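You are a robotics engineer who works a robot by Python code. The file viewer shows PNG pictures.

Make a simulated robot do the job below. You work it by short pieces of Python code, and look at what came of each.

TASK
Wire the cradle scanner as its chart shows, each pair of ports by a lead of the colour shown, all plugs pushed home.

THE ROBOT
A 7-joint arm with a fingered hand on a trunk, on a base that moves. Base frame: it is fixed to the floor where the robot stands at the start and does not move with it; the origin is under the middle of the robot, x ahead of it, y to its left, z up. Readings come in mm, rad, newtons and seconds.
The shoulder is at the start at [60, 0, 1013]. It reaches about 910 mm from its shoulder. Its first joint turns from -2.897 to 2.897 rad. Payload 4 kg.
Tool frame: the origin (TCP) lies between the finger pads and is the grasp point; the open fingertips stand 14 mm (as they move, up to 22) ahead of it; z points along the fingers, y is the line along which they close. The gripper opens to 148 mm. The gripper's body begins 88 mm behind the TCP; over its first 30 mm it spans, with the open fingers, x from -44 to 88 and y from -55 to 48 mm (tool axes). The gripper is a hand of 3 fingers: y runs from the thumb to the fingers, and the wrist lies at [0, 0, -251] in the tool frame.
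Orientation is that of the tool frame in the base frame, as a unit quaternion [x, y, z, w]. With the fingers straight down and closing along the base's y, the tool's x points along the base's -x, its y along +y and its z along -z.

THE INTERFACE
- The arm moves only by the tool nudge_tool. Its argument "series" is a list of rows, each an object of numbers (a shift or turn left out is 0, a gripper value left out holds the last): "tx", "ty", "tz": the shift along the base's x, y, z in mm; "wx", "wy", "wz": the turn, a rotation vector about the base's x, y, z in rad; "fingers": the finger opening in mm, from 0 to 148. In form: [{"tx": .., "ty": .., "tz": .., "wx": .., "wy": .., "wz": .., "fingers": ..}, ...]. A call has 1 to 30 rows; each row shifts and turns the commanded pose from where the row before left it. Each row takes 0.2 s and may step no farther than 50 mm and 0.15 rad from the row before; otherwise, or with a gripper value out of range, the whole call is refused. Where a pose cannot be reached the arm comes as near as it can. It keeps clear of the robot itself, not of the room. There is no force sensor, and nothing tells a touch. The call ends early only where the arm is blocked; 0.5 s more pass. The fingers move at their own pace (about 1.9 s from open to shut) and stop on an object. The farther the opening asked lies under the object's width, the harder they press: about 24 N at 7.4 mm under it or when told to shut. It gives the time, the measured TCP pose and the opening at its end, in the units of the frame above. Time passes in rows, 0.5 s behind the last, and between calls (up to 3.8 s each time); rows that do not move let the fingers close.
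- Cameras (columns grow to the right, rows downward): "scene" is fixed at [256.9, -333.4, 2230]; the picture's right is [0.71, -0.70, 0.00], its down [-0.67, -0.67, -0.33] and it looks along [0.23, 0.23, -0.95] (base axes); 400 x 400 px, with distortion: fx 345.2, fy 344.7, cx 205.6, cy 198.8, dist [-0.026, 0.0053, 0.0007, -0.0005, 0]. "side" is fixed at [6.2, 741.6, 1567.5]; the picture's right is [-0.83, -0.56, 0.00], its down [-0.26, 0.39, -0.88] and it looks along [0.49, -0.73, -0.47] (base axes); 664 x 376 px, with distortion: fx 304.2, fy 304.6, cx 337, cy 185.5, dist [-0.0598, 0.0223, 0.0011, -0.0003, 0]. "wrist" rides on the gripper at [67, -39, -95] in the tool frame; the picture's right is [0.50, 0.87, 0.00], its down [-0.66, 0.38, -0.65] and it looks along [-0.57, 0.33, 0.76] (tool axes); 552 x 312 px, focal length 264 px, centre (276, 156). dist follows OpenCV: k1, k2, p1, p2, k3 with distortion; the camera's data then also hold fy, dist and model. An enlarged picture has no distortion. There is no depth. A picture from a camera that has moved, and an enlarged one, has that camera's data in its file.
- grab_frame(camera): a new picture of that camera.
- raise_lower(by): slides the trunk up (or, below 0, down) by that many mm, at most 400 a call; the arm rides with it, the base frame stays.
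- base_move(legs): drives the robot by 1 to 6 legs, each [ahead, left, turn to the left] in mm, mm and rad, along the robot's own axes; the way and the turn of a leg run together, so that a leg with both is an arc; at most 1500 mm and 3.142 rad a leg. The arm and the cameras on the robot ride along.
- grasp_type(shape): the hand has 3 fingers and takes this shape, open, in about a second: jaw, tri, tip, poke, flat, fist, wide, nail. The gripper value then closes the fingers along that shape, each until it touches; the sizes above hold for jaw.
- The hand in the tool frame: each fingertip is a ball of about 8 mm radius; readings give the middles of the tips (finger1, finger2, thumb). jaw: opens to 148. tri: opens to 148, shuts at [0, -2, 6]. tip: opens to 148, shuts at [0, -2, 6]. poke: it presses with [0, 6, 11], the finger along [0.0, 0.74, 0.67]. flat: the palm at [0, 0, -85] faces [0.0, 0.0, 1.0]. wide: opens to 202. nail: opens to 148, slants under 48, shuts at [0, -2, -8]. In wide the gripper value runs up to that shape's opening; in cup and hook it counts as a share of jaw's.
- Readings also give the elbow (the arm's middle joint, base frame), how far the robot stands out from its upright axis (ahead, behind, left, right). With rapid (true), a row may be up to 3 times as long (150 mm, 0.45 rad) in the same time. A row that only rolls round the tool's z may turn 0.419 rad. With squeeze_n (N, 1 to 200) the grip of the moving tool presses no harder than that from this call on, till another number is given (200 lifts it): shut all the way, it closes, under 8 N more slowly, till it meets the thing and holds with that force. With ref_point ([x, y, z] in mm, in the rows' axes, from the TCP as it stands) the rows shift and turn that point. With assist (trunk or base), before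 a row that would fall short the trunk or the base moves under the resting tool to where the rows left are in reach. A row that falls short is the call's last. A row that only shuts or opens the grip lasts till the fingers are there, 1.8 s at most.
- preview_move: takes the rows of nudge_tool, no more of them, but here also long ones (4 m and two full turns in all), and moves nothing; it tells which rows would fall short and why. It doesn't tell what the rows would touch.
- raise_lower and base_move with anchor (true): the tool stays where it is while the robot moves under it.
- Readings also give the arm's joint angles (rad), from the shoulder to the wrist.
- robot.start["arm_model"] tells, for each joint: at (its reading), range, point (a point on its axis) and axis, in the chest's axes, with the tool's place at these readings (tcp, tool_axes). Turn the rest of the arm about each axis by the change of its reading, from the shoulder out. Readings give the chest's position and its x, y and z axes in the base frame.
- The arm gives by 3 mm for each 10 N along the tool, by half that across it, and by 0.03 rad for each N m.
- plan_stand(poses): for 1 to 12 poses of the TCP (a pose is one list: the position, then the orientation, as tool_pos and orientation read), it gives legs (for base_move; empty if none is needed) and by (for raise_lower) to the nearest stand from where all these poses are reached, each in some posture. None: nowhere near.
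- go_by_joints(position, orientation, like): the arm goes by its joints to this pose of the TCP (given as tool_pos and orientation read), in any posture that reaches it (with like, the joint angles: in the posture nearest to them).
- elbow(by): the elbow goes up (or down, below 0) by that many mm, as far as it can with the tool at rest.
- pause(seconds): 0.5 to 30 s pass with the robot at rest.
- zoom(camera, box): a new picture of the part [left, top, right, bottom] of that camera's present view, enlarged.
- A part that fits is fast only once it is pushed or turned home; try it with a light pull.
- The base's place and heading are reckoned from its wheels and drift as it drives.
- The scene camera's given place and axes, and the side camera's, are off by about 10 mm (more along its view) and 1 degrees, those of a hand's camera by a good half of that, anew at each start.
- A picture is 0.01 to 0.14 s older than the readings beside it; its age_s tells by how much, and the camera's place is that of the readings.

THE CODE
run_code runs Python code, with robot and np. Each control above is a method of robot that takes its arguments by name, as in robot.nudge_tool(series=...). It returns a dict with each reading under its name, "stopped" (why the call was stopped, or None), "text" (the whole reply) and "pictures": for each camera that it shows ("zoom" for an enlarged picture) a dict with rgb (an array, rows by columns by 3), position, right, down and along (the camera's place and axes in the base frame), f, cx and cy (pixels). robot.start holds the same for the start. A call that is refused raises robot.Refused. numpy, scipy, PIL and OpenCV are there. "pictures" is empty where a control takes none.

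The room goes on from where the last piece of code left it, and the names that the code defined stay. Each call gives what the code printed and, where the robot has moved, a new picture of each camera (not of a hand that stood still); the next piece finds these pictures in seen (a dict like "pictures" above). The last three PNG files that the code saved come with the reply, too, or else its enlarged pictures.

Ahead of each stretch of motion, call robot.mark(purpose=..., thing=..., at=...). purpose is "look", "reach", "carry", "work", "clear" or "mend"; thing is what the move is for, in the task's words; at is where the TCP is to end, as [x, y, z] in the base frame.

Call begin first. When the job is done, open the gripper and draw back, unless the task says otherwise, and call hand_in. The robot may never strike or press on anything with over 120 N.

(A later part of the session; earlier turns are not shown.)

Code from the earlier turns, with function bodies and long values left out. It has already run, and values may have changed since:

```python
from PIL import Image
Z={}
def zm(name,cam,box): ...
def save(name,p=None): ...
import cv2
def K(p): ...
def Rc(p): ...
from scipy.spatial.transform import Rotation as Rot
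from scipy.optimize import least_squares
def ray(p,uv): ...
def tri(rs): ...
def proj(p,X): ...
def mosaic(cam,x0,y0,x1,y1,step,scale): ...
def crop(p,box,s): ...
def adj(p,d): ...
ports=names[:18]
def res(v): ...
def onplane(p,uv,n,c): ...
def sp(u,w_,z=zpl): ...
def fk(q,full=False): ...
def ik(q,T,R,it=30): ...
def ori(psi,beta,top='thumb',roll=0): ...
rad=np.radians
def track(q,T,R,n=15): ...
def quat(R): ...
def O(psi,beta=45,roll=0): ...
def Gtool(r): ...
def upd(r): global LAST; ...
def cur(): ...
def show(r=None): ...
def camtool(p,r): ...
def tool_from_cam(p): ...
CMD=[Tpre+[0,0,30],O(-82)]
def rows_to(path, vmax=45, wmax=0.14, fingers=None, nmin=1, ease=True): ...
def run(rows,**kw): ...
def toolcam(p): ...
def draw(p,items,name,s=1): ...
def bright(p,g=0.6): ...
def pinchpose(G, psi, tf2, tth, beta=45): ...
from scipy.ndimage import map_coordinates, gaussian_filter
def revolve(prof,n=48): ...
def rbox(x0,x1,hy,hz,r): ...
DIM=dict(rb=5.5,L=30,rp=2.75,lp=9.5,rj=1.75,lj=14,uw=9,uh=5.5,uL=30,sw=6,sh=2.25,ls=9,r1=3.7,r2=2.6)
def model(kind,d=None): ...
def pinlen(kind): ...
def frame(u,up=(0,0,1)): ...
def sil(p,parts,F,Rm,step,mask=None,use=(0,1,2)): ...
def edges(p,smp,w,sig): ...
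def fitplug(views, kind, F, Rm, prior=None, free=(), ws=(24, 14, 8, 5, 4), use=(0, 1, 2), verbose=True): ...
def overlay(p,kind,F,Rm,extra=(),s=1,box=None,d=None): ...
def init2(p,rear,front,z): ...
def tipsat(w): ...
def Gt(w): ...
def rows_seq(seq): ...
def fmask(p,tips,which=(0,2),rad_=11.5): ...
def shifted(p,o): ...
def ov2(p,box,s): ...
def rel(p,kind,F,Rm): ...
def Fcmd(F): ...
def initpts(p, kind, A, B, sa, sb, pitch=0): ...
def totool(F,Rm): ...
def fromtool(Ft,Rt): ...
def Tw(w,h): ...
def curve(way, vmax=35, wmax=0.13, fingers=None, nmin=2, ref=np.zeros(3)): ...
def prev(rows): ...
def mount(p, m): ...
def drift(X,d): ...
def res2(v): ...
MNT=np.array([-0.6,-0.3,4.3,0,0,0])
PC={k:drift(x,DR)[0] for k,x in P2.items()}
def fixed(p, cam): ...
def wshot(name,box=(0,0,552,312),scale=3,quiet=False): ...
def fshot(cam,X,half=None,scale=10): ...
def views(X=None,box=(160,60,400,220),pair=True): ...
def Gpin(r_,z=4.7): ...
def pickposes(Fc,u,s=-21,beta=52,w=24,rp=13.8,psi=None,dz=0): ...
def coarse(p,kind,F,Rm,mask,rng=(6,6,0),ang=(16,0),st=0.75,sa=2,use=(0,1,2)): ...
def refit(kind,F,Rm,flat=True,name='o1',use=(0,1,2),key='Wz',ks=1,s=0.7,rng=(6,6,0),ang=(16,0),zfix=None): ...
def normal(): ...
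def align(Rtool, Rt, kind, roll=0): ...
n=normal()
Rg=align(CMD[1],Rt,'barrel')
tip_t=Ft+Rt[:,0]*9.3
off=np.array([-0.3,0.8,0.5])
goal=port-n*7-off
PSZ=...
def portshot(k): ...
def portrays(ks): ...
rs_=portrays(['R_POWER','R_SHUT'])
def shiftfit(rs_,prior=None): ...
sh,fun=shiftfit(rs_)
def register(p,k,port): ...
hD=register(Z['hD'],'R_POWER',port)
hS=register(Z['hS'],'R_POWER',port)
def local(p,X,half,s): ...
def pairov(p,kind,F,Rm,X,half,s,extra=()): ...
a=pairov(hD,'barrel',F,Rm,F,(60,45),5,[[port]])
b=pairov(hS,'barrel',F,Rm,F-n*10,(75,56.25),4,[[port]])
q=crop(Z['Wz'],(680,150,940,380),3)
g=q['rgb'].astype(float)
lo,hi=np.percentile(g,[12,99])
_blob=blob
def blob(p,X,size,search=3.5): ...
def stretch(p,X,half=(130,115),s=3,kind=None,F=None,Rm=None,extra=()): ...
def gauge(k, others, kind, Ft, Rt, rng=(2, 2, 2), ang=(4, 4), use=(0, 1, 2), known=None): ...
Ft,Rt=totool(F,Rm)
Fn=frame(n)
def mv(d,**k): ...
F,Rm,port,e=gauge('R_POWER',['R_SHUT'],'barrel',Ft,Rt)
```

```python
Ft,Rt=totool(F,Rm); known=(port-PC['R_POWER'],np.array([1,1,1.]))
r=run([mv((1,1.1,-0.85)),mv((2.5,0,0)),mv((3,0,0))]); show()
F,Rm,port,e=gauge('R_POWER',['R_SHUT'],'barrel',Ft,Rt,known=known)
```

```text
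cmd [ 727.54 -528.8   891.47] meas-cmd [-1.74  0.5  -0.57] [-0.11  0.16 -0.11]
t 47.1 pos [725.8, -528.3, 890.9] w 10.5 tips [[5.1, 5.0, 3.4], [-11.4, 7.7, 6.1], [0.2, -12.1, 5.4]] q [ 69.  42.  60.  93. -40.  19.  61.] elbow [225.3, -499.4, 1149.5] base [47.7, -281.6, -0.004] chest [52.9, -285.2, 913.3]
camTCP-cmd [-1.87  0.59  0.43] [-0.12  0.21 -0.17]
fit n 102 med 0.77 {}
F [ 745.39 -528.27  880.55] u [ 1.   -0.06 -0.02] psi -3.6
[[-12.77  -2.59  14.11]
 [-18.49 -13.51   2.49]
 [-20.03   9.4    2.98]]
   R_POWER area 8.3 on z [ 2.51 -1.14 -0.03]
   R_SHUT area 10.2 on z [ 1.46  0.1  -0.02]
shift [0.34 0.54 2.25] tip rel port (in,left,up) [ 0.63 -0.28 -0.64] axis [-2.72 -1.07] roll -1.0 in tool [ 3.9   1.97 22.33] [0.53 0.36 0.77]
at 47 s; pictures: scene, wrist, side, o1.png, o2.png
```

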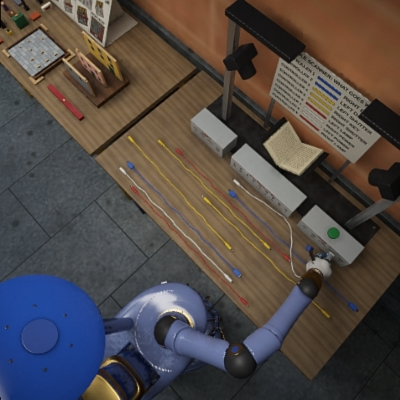

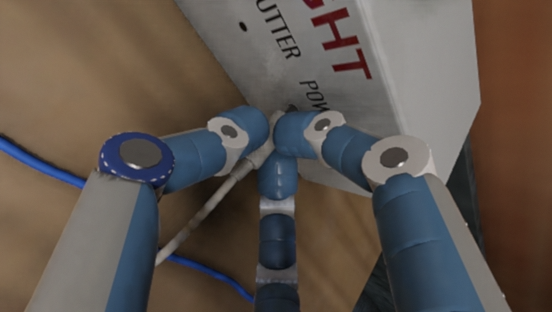

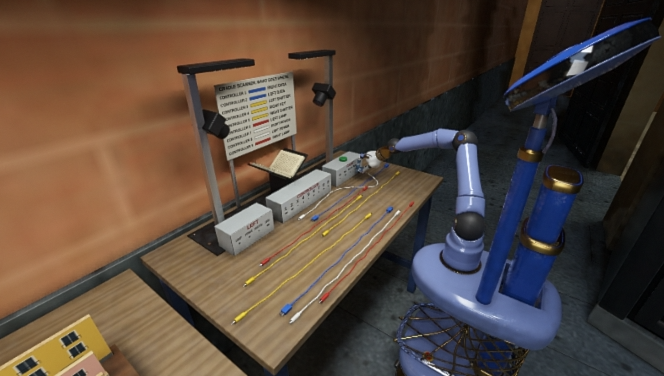

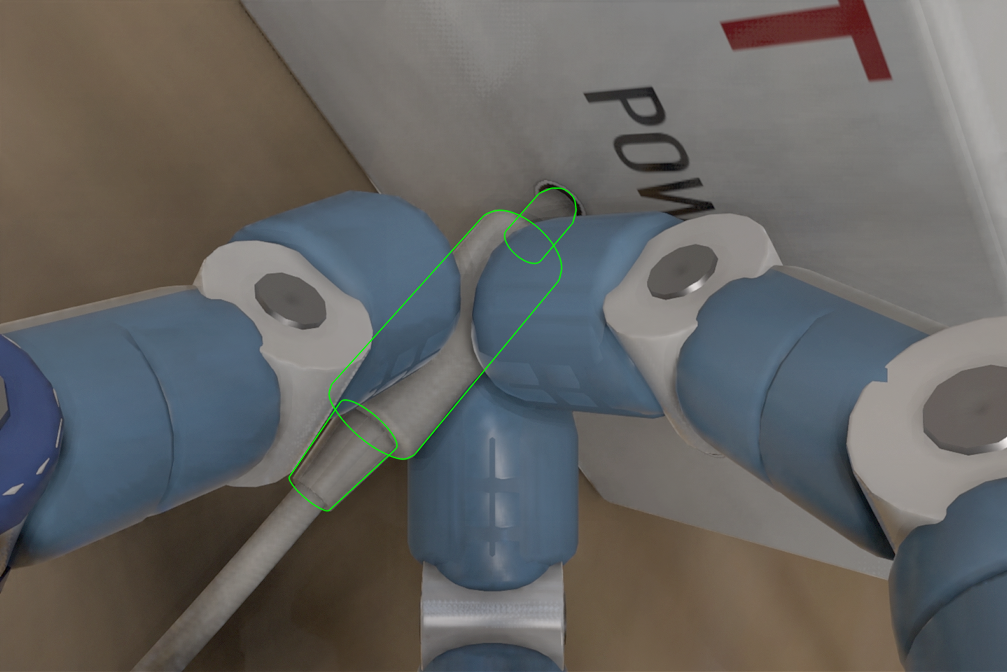

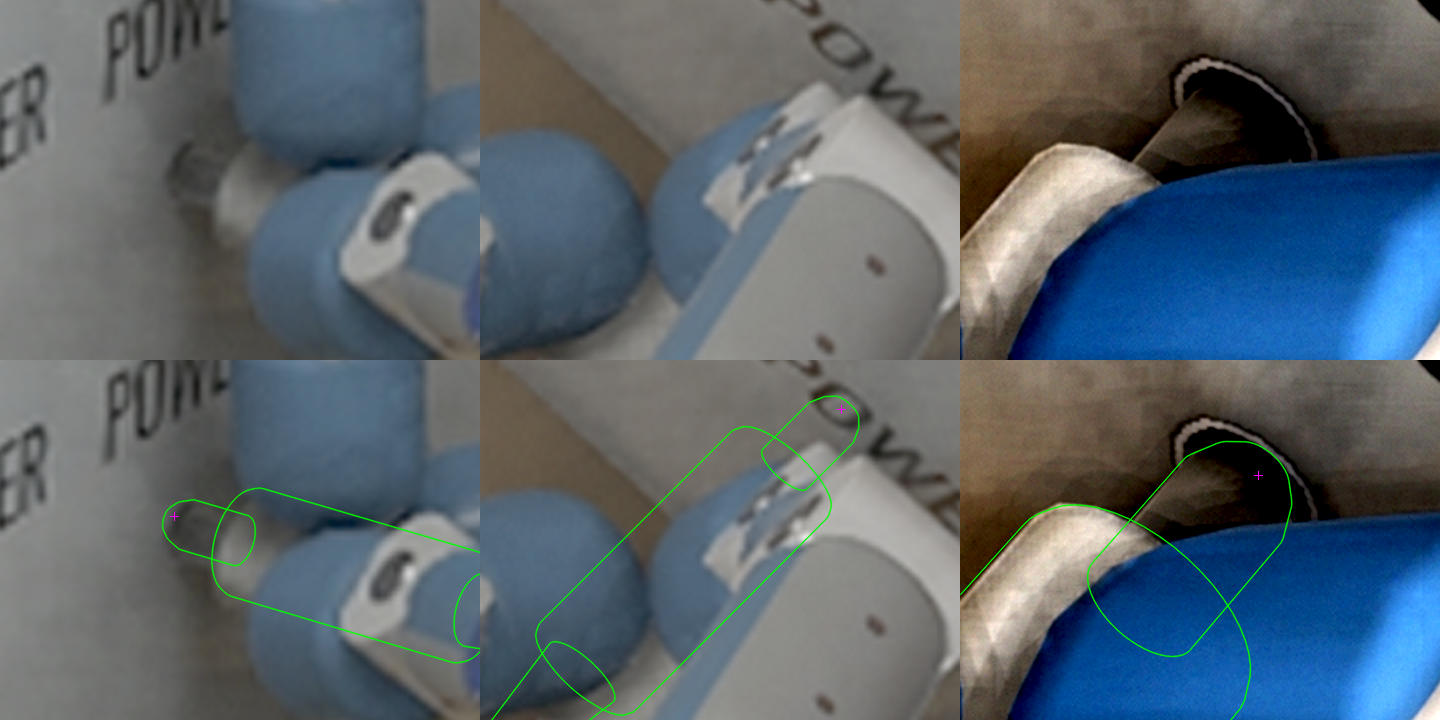

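```python
Ft,Rt=totool(F,Rm)
def gauge2(k,others,kind,Ft,Rt,known,rng=(3,2,2),ang=(6,6)):
    # as gauge, with the port itself hidden: its place comes from the neighbours and from what was measured before
    views(X=PC[k]-normal()*10,pair=True)
    F,Rm=refit(kind,*fromtool(Ft,Rt),flat=False,rng=rng,ang=ang,s=1,use=(0,2))
    rs_=portrays(others)
    sh,fun=shiftfit(rs_,prior=known) if rs_ else (known[0],0); port=PC[k]+sh
    Fn=frame(normal()); e=(F-port)@Fn
    print('shift',sh,'FACE rel port (in,left,up)',e,'axis',np.degrees(Rm[:,0]@Fn)[1:],'in tool',totool(F,Rm)[0],totool(F,Rm)[1][:,0])
    Image.fromarray(overlay(Z['Wz'],kind,F,Rm,extra=[[port]],box=(350,100,1050,800),s=1.2)).save('o1.png')
    q=crop(bright(Z['hD']),local(Z['hD'],port-normal()*18,(100,70),1),4)['rgb']; q2=crop(bright(Z['hS']),local(Z['hS'],port-normal()*18,(70,70),1),4)['rgb']
    Image.fromarray(np.hstack([q,q2])).save('o2.png')
    return F,Rm,port,e
r=run([mv((2,0.2,0.3)),mv((2,0,0))]); show()
F,Rm,port,e=gauge2('R_POWER',['R_SHUT'],'barrel',Ft,Rt,known)
```

```text
cmd [ 731.55 -528.66  891.77] meas-cmd [0.15 0.96 1.73] [-0.03  0.05 -0.19]
t 48.0 pos [731.7, -527.7, 893.5] w 9.2 tips [[5.2, 3.1, 2.8], [-7.9, 5.9, 3.6], [-0.5, -9.4, 3.9]] q [ 68.  43.  60.  92. -40.  19.  61.] elbow [231.5, -500.3, 1147.9] base [47.8, -281.6, -0.004] chest [53.1, -285.2, 913.3]
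camTCP-cmd [-1.18  1.2   0.41] [-0.12  0.23 -0.23]
fit n 44 med 0.26 {}
F [ 753.68 -531.83  880.89] u [ 0.94 -0.03  0.34] psi -1.7
[[-11.57   3.69  19.08]
 [-19.73  -5.38  13.51]
 [-20.91  11.56  12.69]]
   R_SHUT area 9.6 on z [ 0.88  0.47 -0.02]
shift [-0.55  0.93  2.13] FACE rel port (in,left,up) [ 1.22 -3.65  0.23] axis [-0.8  19.42] in tool [ 3.9   6.86 25.06] [0.75 0.45 0.49]
at 48 s; pictures: scene, wrist, side, o1.png, o2.png
```

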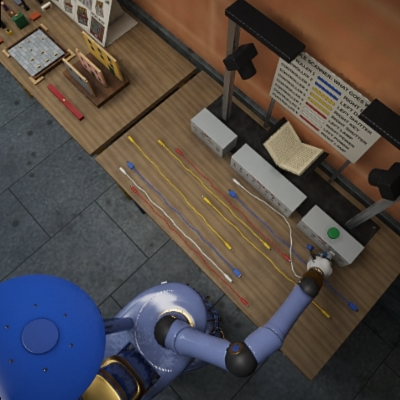

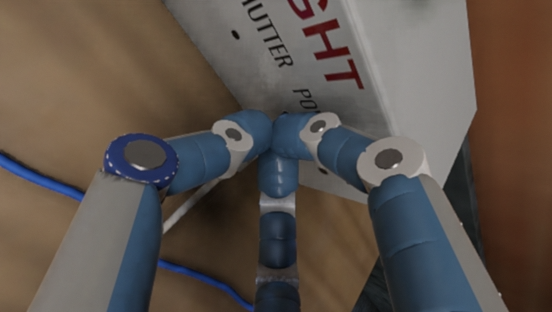

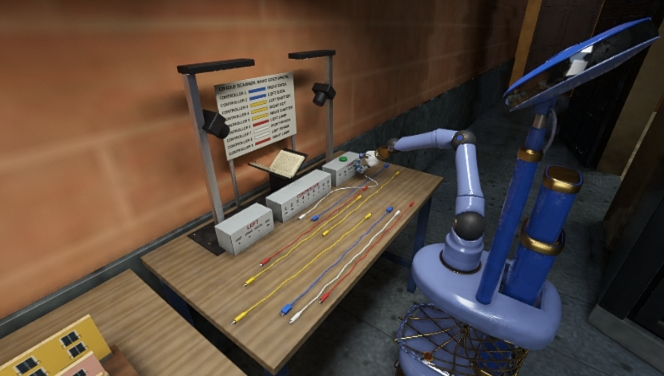

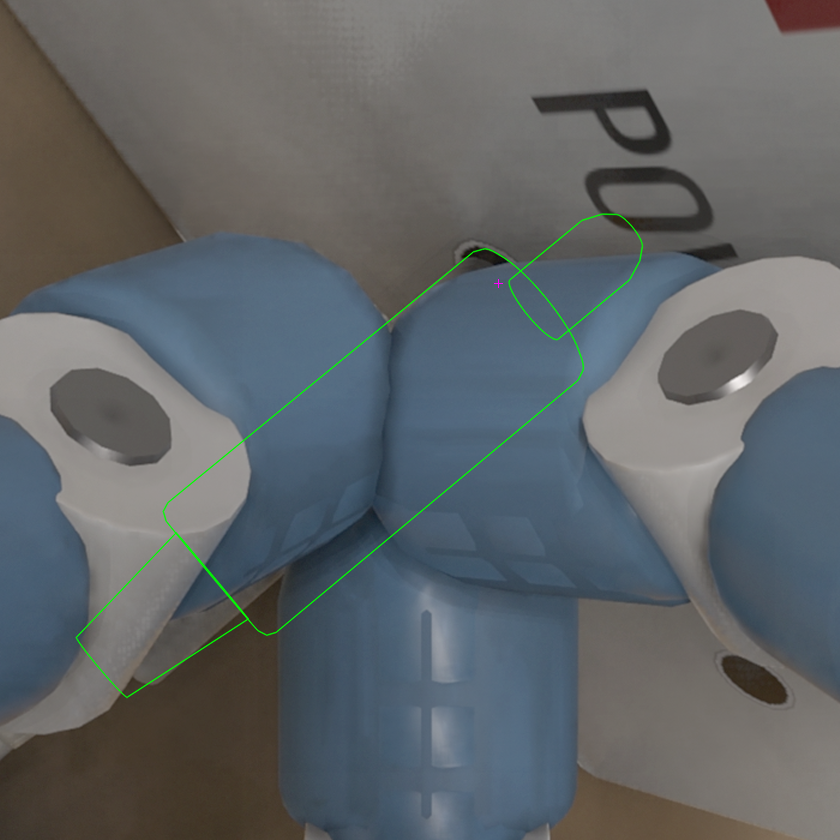

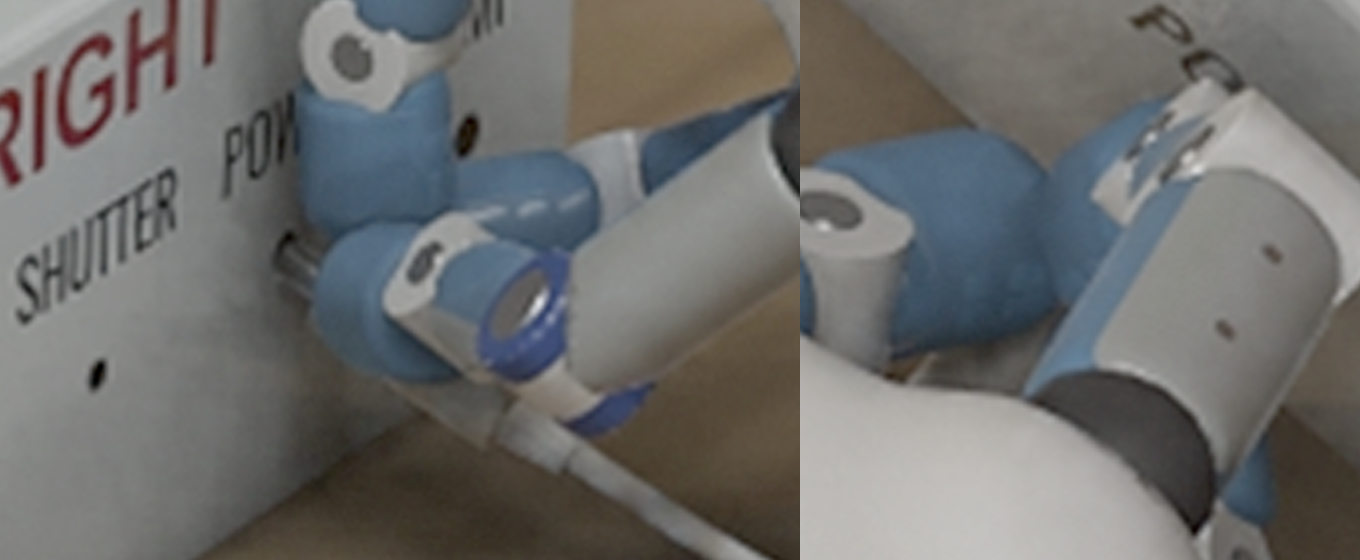

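```python
port=PC['R_POWER']+known[0]
views(X=port-n*30,box=(120,60,400,260),pair=True)
Image.fromarray(bright(Z['Wz'])['rgb']).resize((1120,800)).save('o1.png')
q=fshot('side',port-n*70,(55,31),8); Image.fromarray(crop(bright(q),(0,0,880,496),1.6)['rgb']).save('o3.png')
```

```text
camTCP-cmd [-1.18  1.2   0.41] [-0.12  0.23 -0.23]
at 48 s; pictures: o2.png, o1.png, o3.png
```

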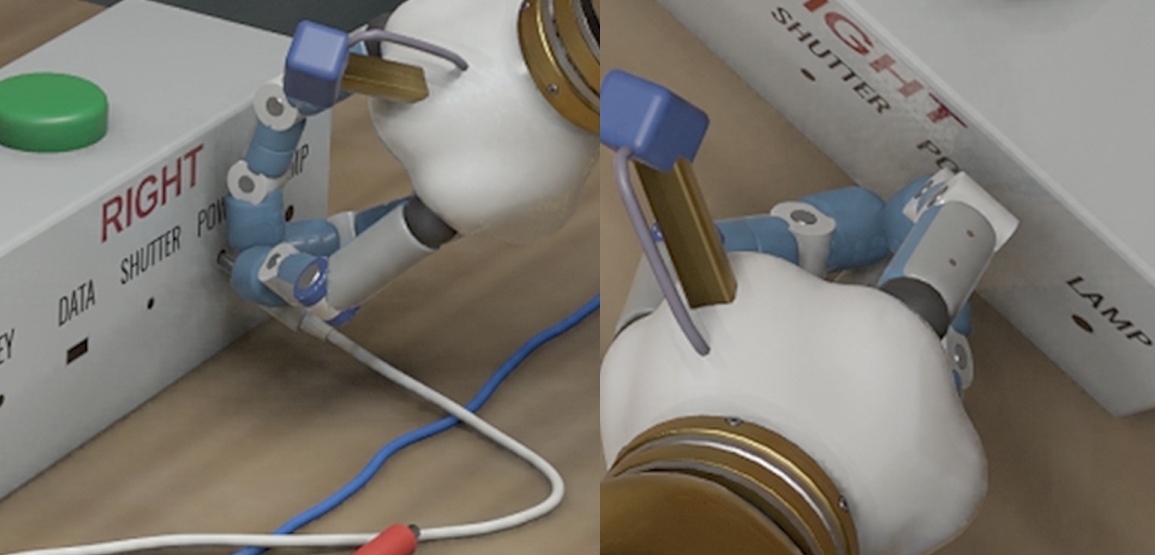

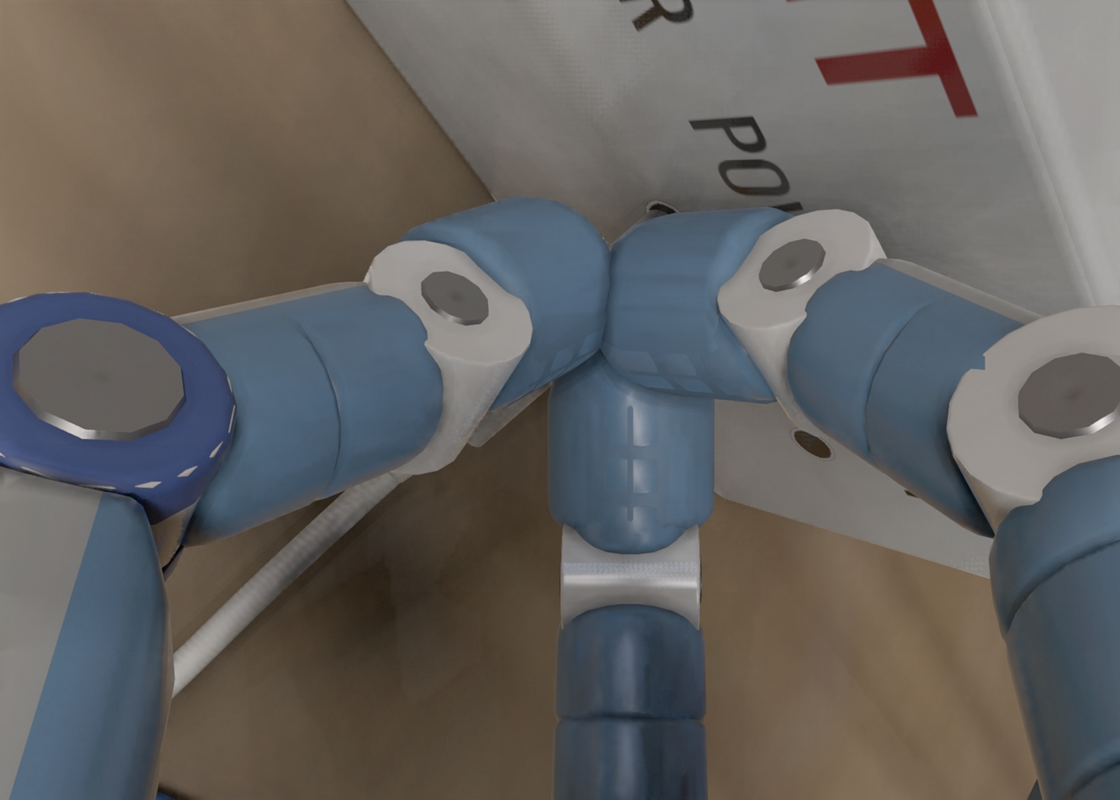

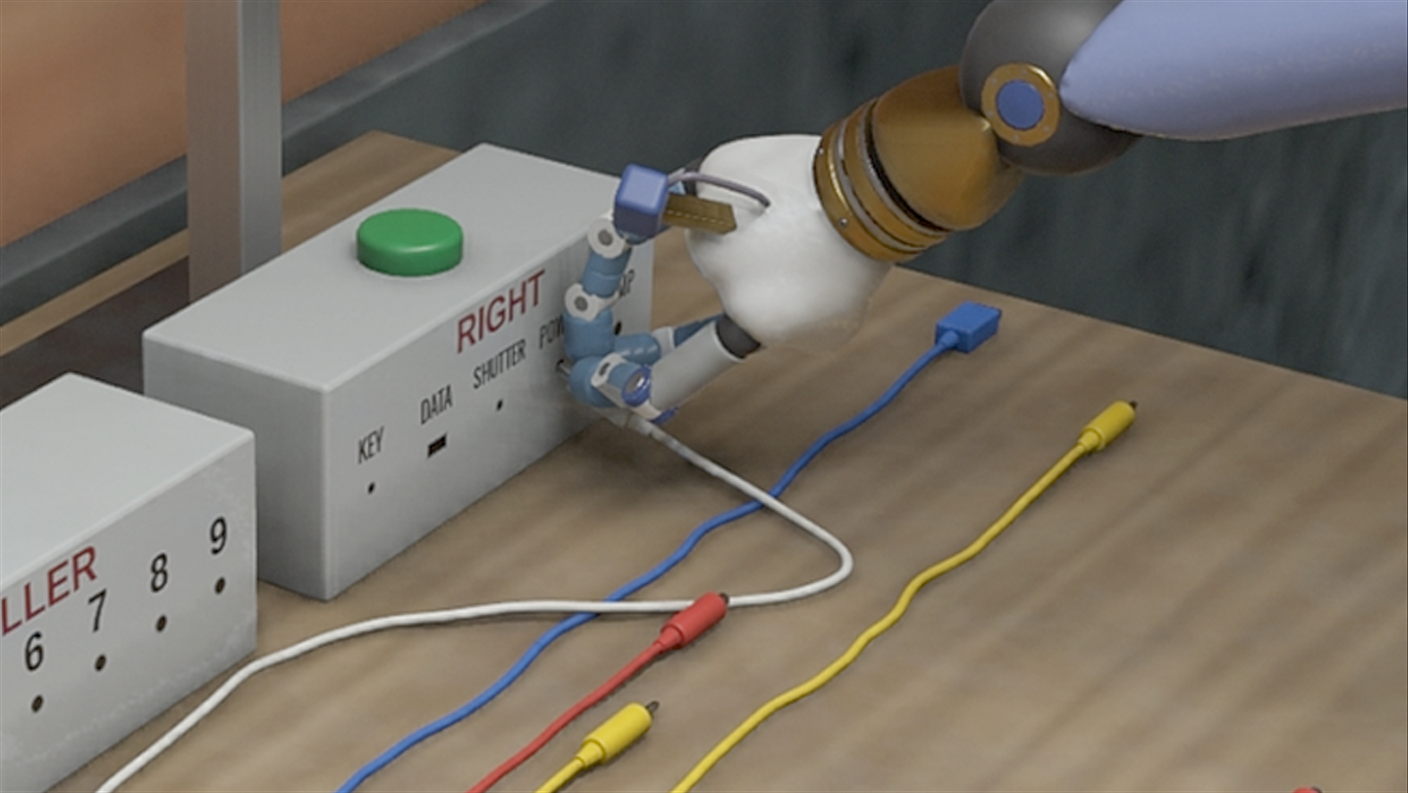

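```python
robot.mark(purpose='mend',thing='white lead, right plug in RIGHT POWER',at=(CMD[0]-n*11).tolist())
r=run([mv((-3,0,1),fingers=27),mv((-5,0,0)),mv((-3,0,0))]); show()
views(X=port-n*20)
u0=Fn@np.array([np.cos(rad(18)),0,np.sin(rad(18))])
F,Rm=refit('barrel',port-u0*7,frame(u0),flat=False,rng=(3,4,4),ang=(12,12),s=1,use=(0,2)); print((F-port)@Fn,np.degrees(Rm[:,0]@Fn))
```

```text
cmd [ 720.55 -528.49  892.77] meas-cmd [-0.45  0.99 -0.07] [-0.03  0.05 -0.19]
t 49.0 pos [720.1, -527.5, 892.7] w 26.9 tips [[19.3, 10.9, 6.5], [-19.1, 11.6, 5.6], [0.9, -20.5, 6.1]] q [ 70.  41.  61.  94. -39.  18.  61.] elbow [220.0, -496.8, 1152.4] base [47.8, -281.6, -0.004] chest [53.1, -285.2, 913.3]
camTCP-cmd [-1.08  0.26 -0.09] [-0.15  0.01 -0.27]
fit n 127 med 0.04 {}
F [ 746.05 -530.99  876.29] u [0.92 0.13 0.36] psi 7.7
[[  4.15   3.63  29.43]
 [-27.85 -12.67  15.8 ]
 [-21.24  24.51  13.8 ]]
[-7.08 -1.8  -5.05] [52.83  7.98 20.7 ]
at 49 s; pictures: scene, wrist, side, o2.png, o1.png
```

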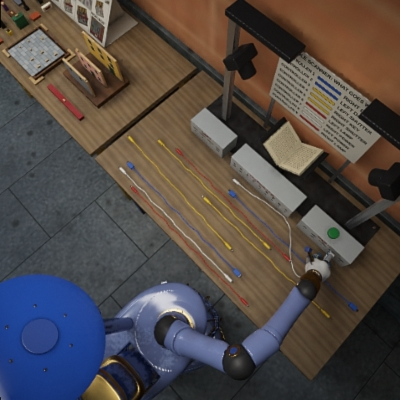

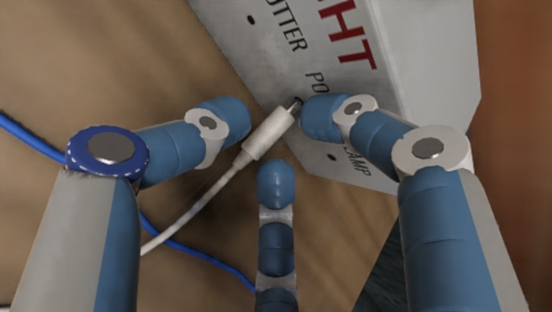

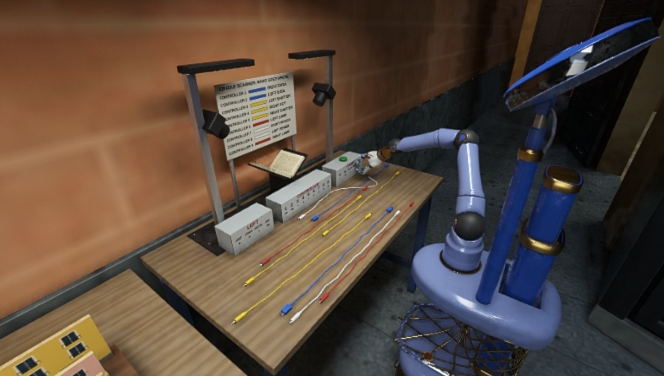

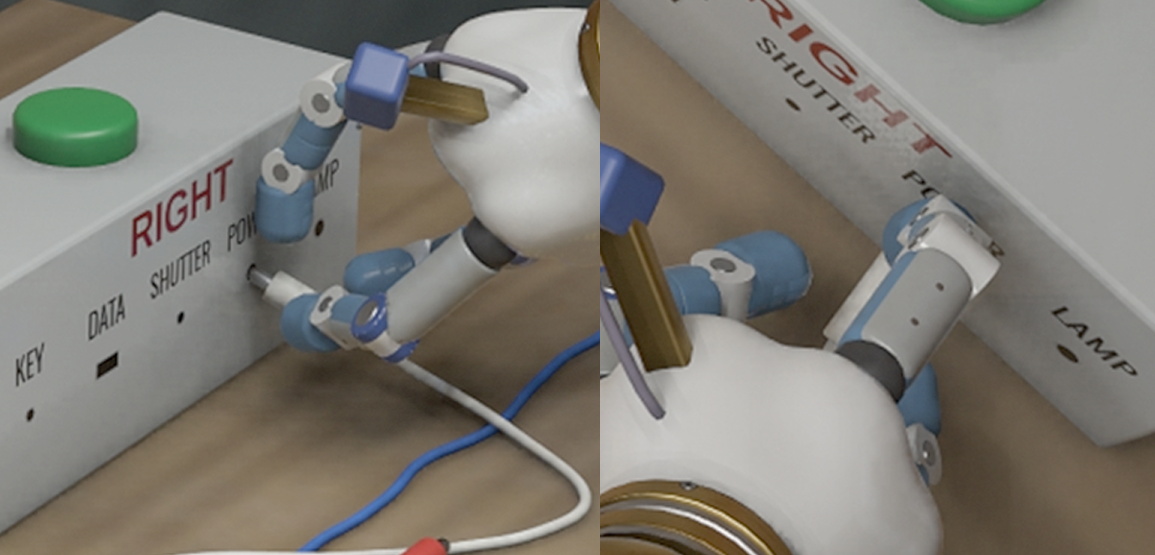

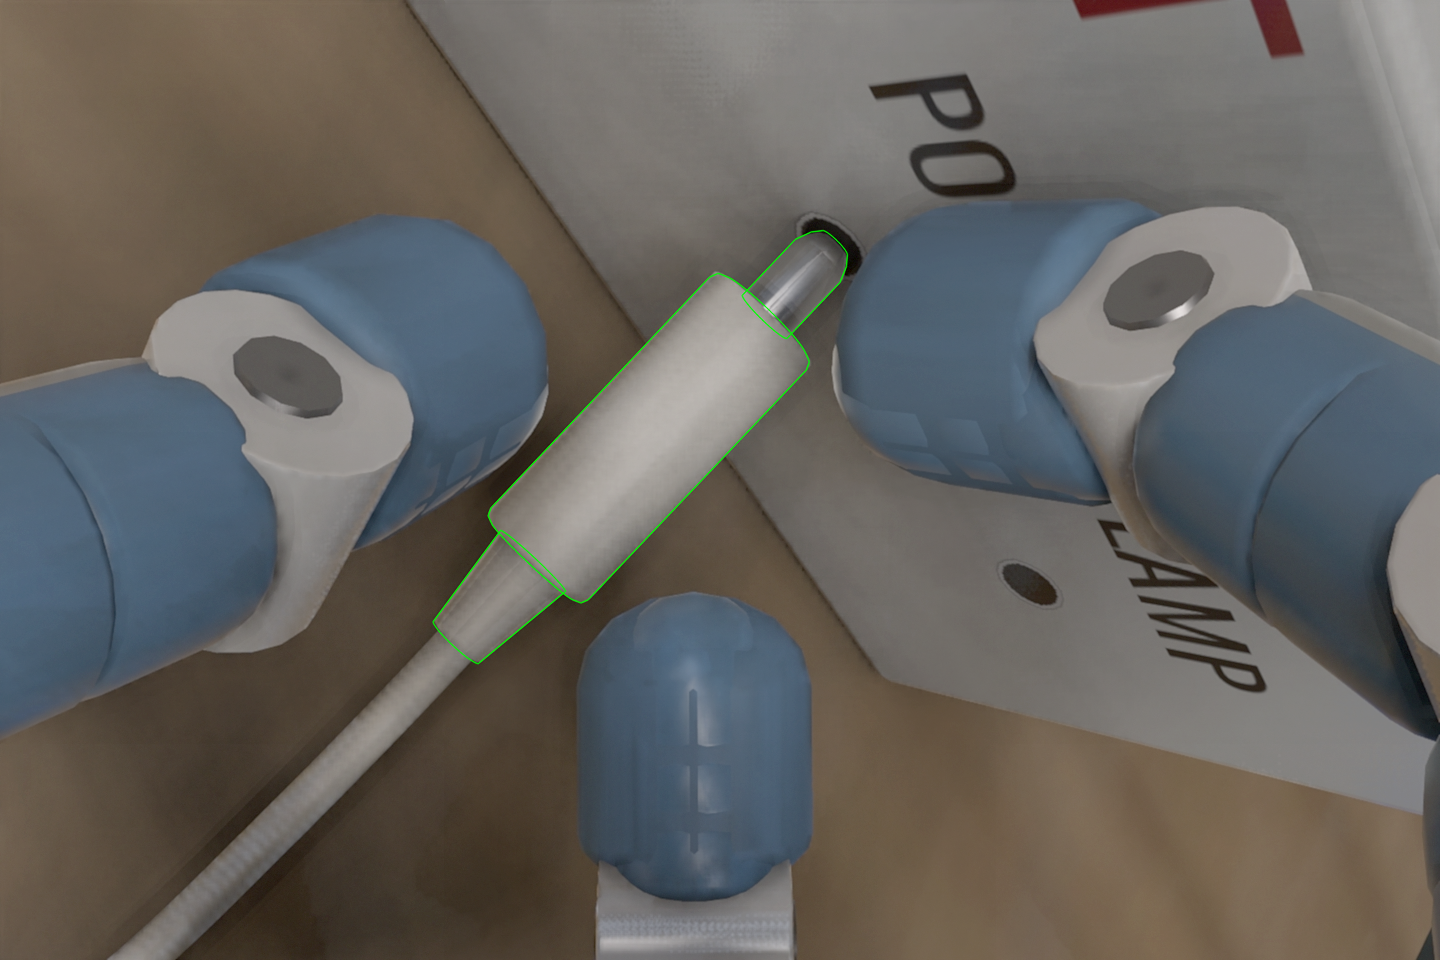

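```python
Fc=Fcmd(F); A=Fc-Rm[:,0]*20.5; Rg=O(2,68); AP_=np.array([0,0,6.])
A0=CMD[0]+CMD[1]@AP_; print(A0,A)
rows=curve([((A0+A)/2+[0,-2.5,1],O(1,58)),(A,Rg)],vmax=6,wmax=0.08,ref=AP_); prev(rows)
robot.mark(purpose='mend',thing='white lead, right plug in RIGHT POWER',at=(A-Rg@AP_).tolist())
r=run(rows); show()
views(X=port-n*20)
F,Rm=refit('barrel',F,Rm,flat=False,rng=(3,4,4),ang=(8,8),s=0.7,use=(0,2)); print((F-port)@Fn,np.degrees(Rm[:,0]@Fn))
```

```text
[ 725.09 -528.54  888.86] [ 728.21 -533.65  868.96]
preview: every row is in reach
fingertips at the last pose, as now bent (base frame): [[736.0, -533.0, 889.0], [725.0, -553.0, 859.0], [724.0, -515.0, 859.0]]
cmd [ 722.65 -533.85  871.21] meas-cmd [-0.65 -0.95 -0.71] [ 0.03  0.08 -0.22]
t 50.8 pos [722.0, -534.8, 870.5] w 26.9 tips [[19.3, 10.9, 6.5], [-19.1, 11.6, 5.6], [0.9, -20.5, 6.1]] q [ 75.  47.  57. 105. -42. -12.  55.] elbow [206.7, -528.7, 1128.3] base [47.8, -281.6, -0.004] chest [53.1, -285.3, 913.3]
camTCP-cmd [-0.4   0.43 -0.35] [-0.02  0.17 -0.18]
fit n 148 med 0.04 {}
F [ 747.08 -530.13  875.8 ] u [0.91 0.15 0.39] psi 9.4
[[ -4.82  -0.87  16.27]
 [-31.01 -18.76  -5.4 ]
 [-25.17  18.58  -6.79]]
[-6.07 -0.92 -5.54] [51.97  9.4  22.21]
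at 51 s; pictures: scene, wrist, side, o2.png, o1.png
```

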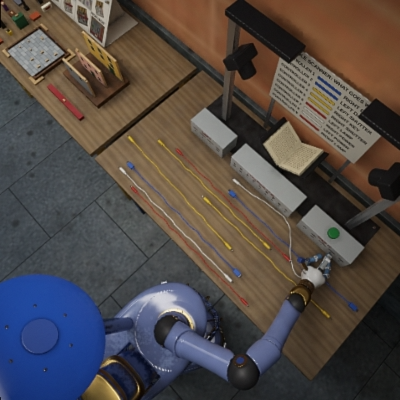

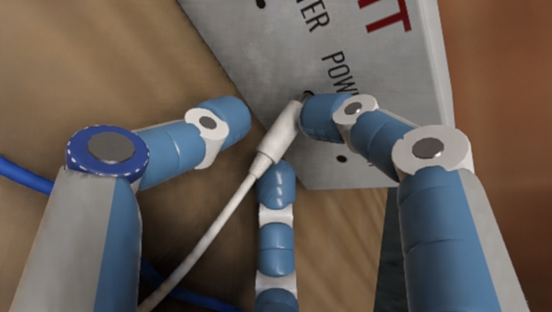

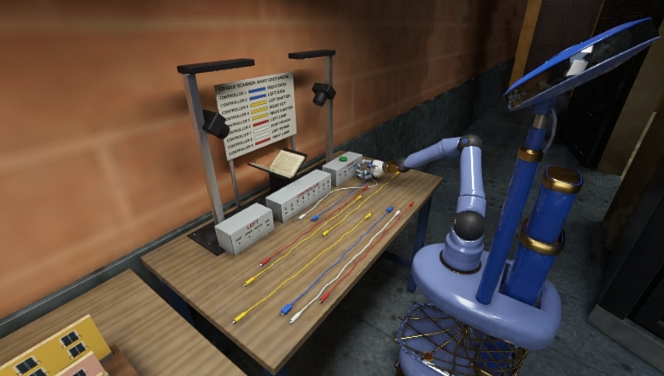

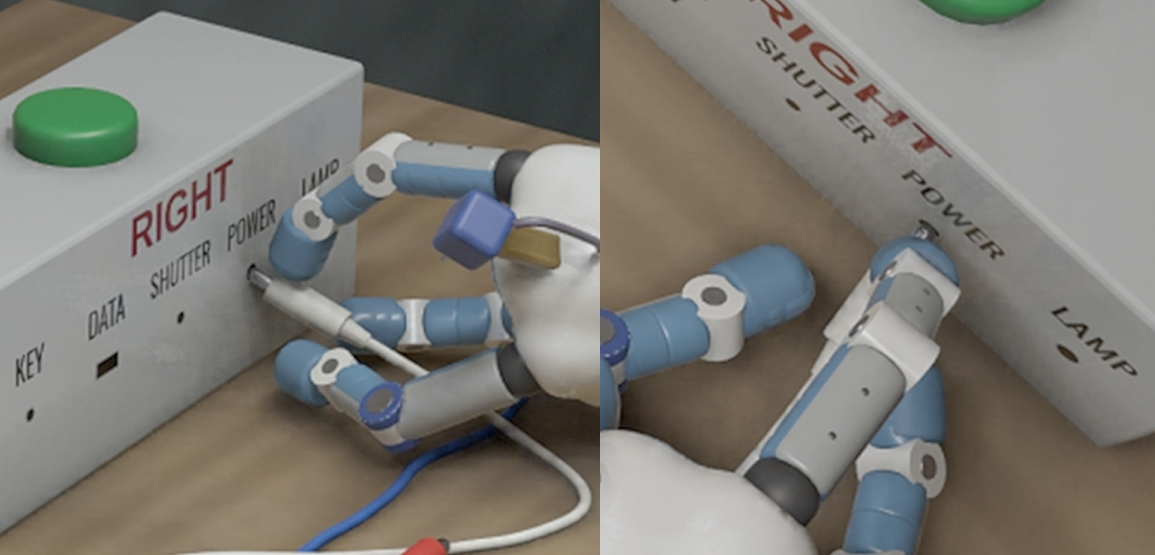

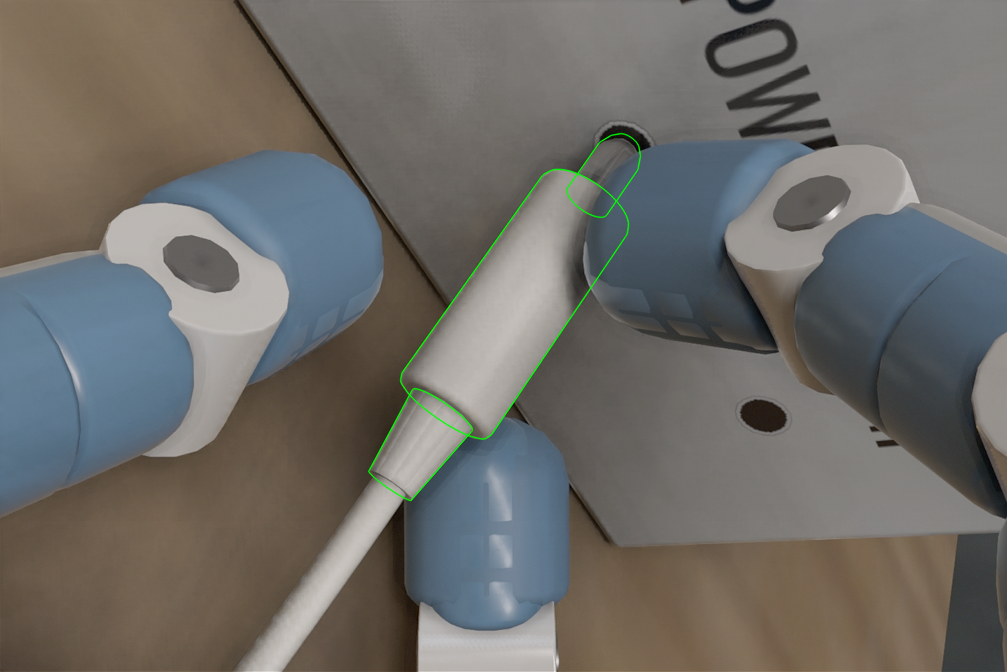

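```python
A0=CMD[0]+CMD[1]@AP_
R1=O(7,70)
A1=A0+Fn@np.array([2.5,0,1.8])
A2=A1+Fn@np.array([-1,3.5,10]); R2=O(-1,70)
def pose(A,R): return A-R@AP_
rows=rows_seq([(pose(A1,R1),R1,None),(pose(A1,R1),R1,0)]+[(pose(A1,R1),R1,None)]*4+[(pose(A1+(A2-A1)*f,O(7-8*f,70)),O(7-8*f,70),None) for f in(.25,.5,.75,1)])
r=run(rows,squeeze_n=6); show()
views(X=port-n*20)
F,Rm=refit('barrel',port-n*8,frame(n),flat=False,rng=(4,5,6),ang=(10,16),s=1,use=(0,2)); print((F-port)@Fn,np.degrees(Rm[:,0]@Fn))
```

```text
cmd [ 724.13 -530.08  882.82] meas-cmd [ 0.57  1.38 -0.02] [ 0.31 -0.24  0.11]
t 54.1 pos [724.7, -528.7, 882.8] w 11.8 tips [[9.2, 4.8, 6.1], [-10.8, 6.5, 4.9], [-0.3, -13.2, 5.4]] q [ 71.  42.  52. 108. -36. -19.  54.] elbow [216.7, -508.0, 1145.8] base [47.8, -281.6, -0.004] chest [53.1, -285.4, 913.2]
camTCP-cmd [0.46 1.13 0.02] [ 0.27 -0.16  0.06]
fit n 83 med 0.04 {}
F [ 748.22 -529.61  878.38] u [ 0.99 -0.04  0.11] psi -2.0
[[-12.99   0.41  13.64]
 [-21.1  -11.12  -0.7 ]
 [-21.4   11.19  -1.44]]
[-4.93 -0.39 -2.96] [56.94 -1.18  6.26]
at 54 s; pictures: scene, wrist, side, o2.png, o1.png
```

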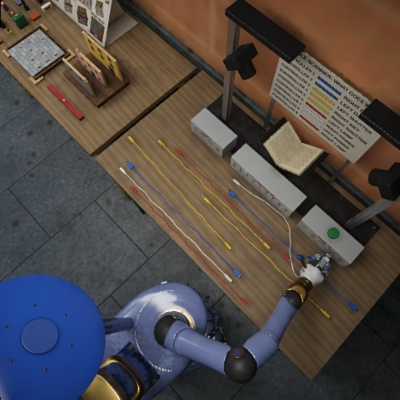

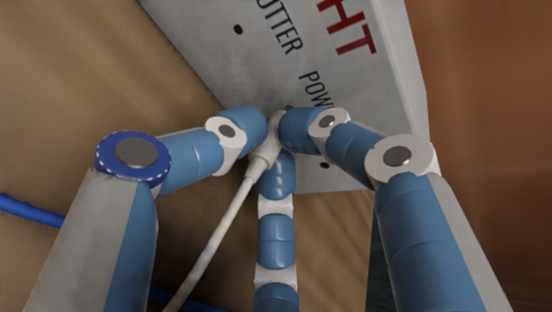

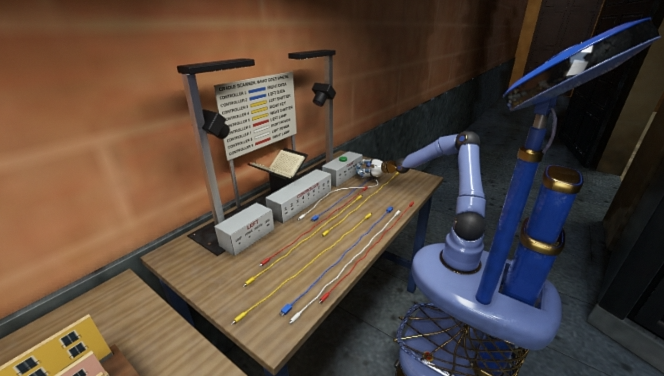

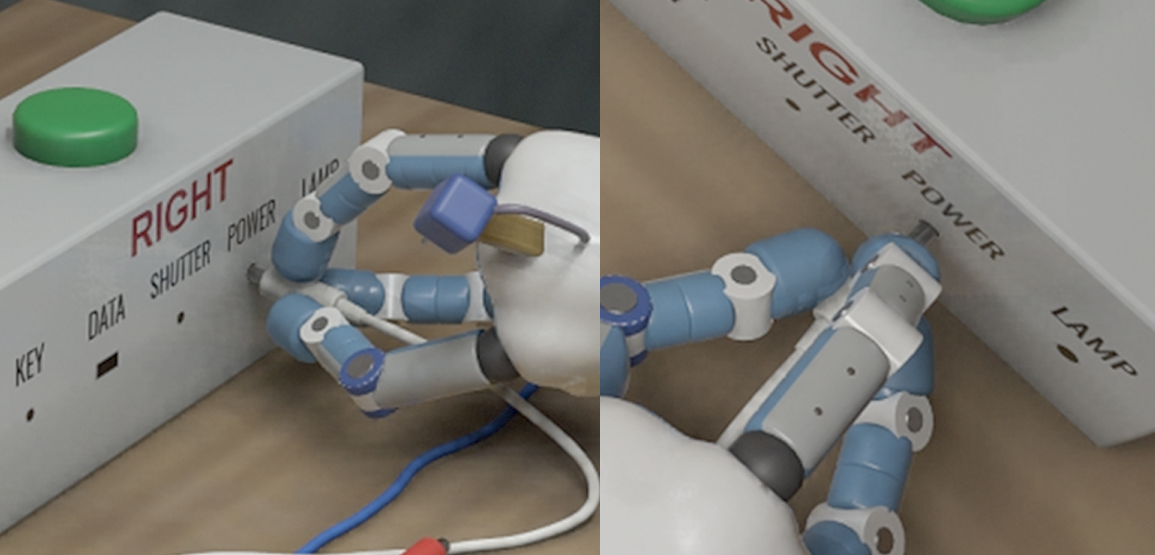

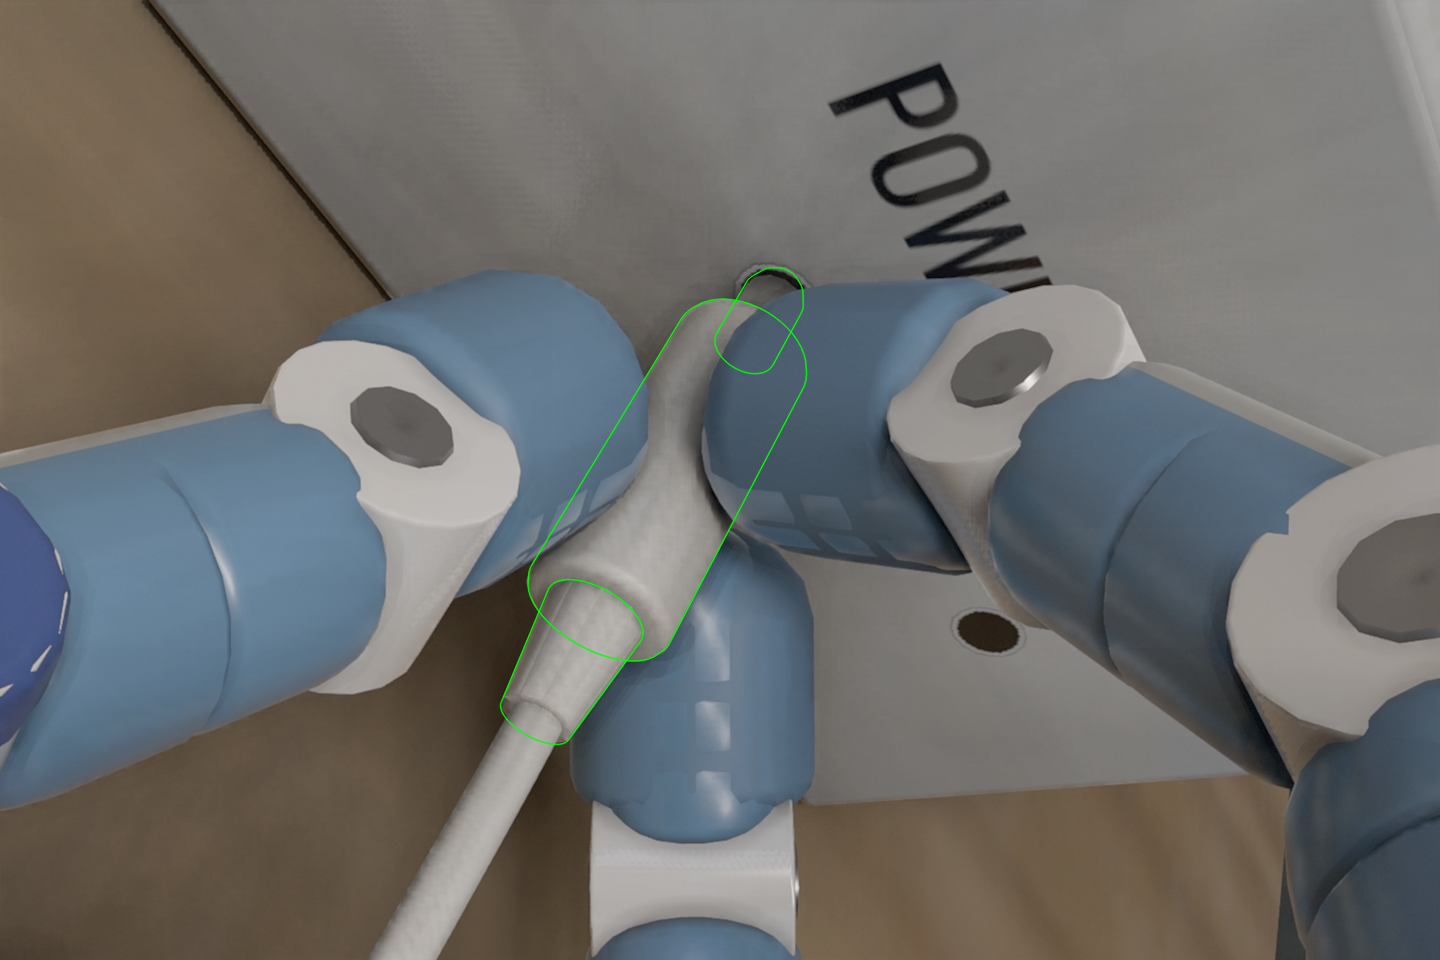

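```python
Ft,Rt=totool(F,Rm)
rs_=portrays(['R_SHUT','R_LAMP']); print(shiftfit(rs_))
robot.mark(purpose='work',thing='white lead, right plug into RIGHT POWER',at=(CMD[0]+Fn@[8,0,2.8]).tolist())
r=run([mv((0.3,-0.5,2.8)),mv((0,0,0)),mv((2,0,0)),mv((2,0,0)),mv((2,0,0))],squeeze_n=15); show()
F,Rm,port_,e=gauge2('R_POWER',['R_SHUT','R_LAMP'],'barrel',Ft,Rt,None)
```

```text
R_SHUT area 14.0 on z [ 2.85 -0.7  -0.02]
   R_LAMP area 20.3 on z [ 3.3  -1.69 -0.01]
(array([ 2.19, -0.55,  0.59]), array([ 0.19,  1.31, -0.12, -0.75, -0.98,  0.5 ]))
cmd [ 730.42 -530.67  885.62] meas-cmd [-2.92  1.57 -0.52] [ 0.15 -0.09  0.1 ]
t 55.5 pos [727.5, -529.1, 885.1] w 11.7 tips [[6.8, 4.4, 4.4], [-11.4, 5.5, 4.5], [0.3, -12.3, 4.3]] q [ 71.  43.  52. 107. -36. -17.  54.] elbow [218.8, -509.9, 1144.6] base [47.7, -281.6, -0.004] chest [52.2, -284.5, 913.0]
camTCP-cmd [-2.42  1.98  0.28] [ 0.21 -0.07  0.16]
fit n 74 med 0.44 {}
F [ 751.05 -528.57  879.5 ] u [1.   0.01 0.04] psi 0.4
[[-15.6   -0.54  13.2 ]
 [-21.54 -10.43  -0.92]
 [-20.78  10.82   0.35]]
   R_SHUT area 14.0 on z [ 3.27  0.87 -0.02]
   R_LAMP area 20.1 on z [ 3.85 -0.95 -0.01]
shift [1.89 1.17 1.21] FACE rel port (in,left,up) [-3.88 -0.69 -0.24] axis [1.26 2.52] in tool [ 1.81  0.54 23.85] [0.34 0.17 0.92]
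at 56 s; pictures: scene, wrist, side, o1.png, o2.png
```

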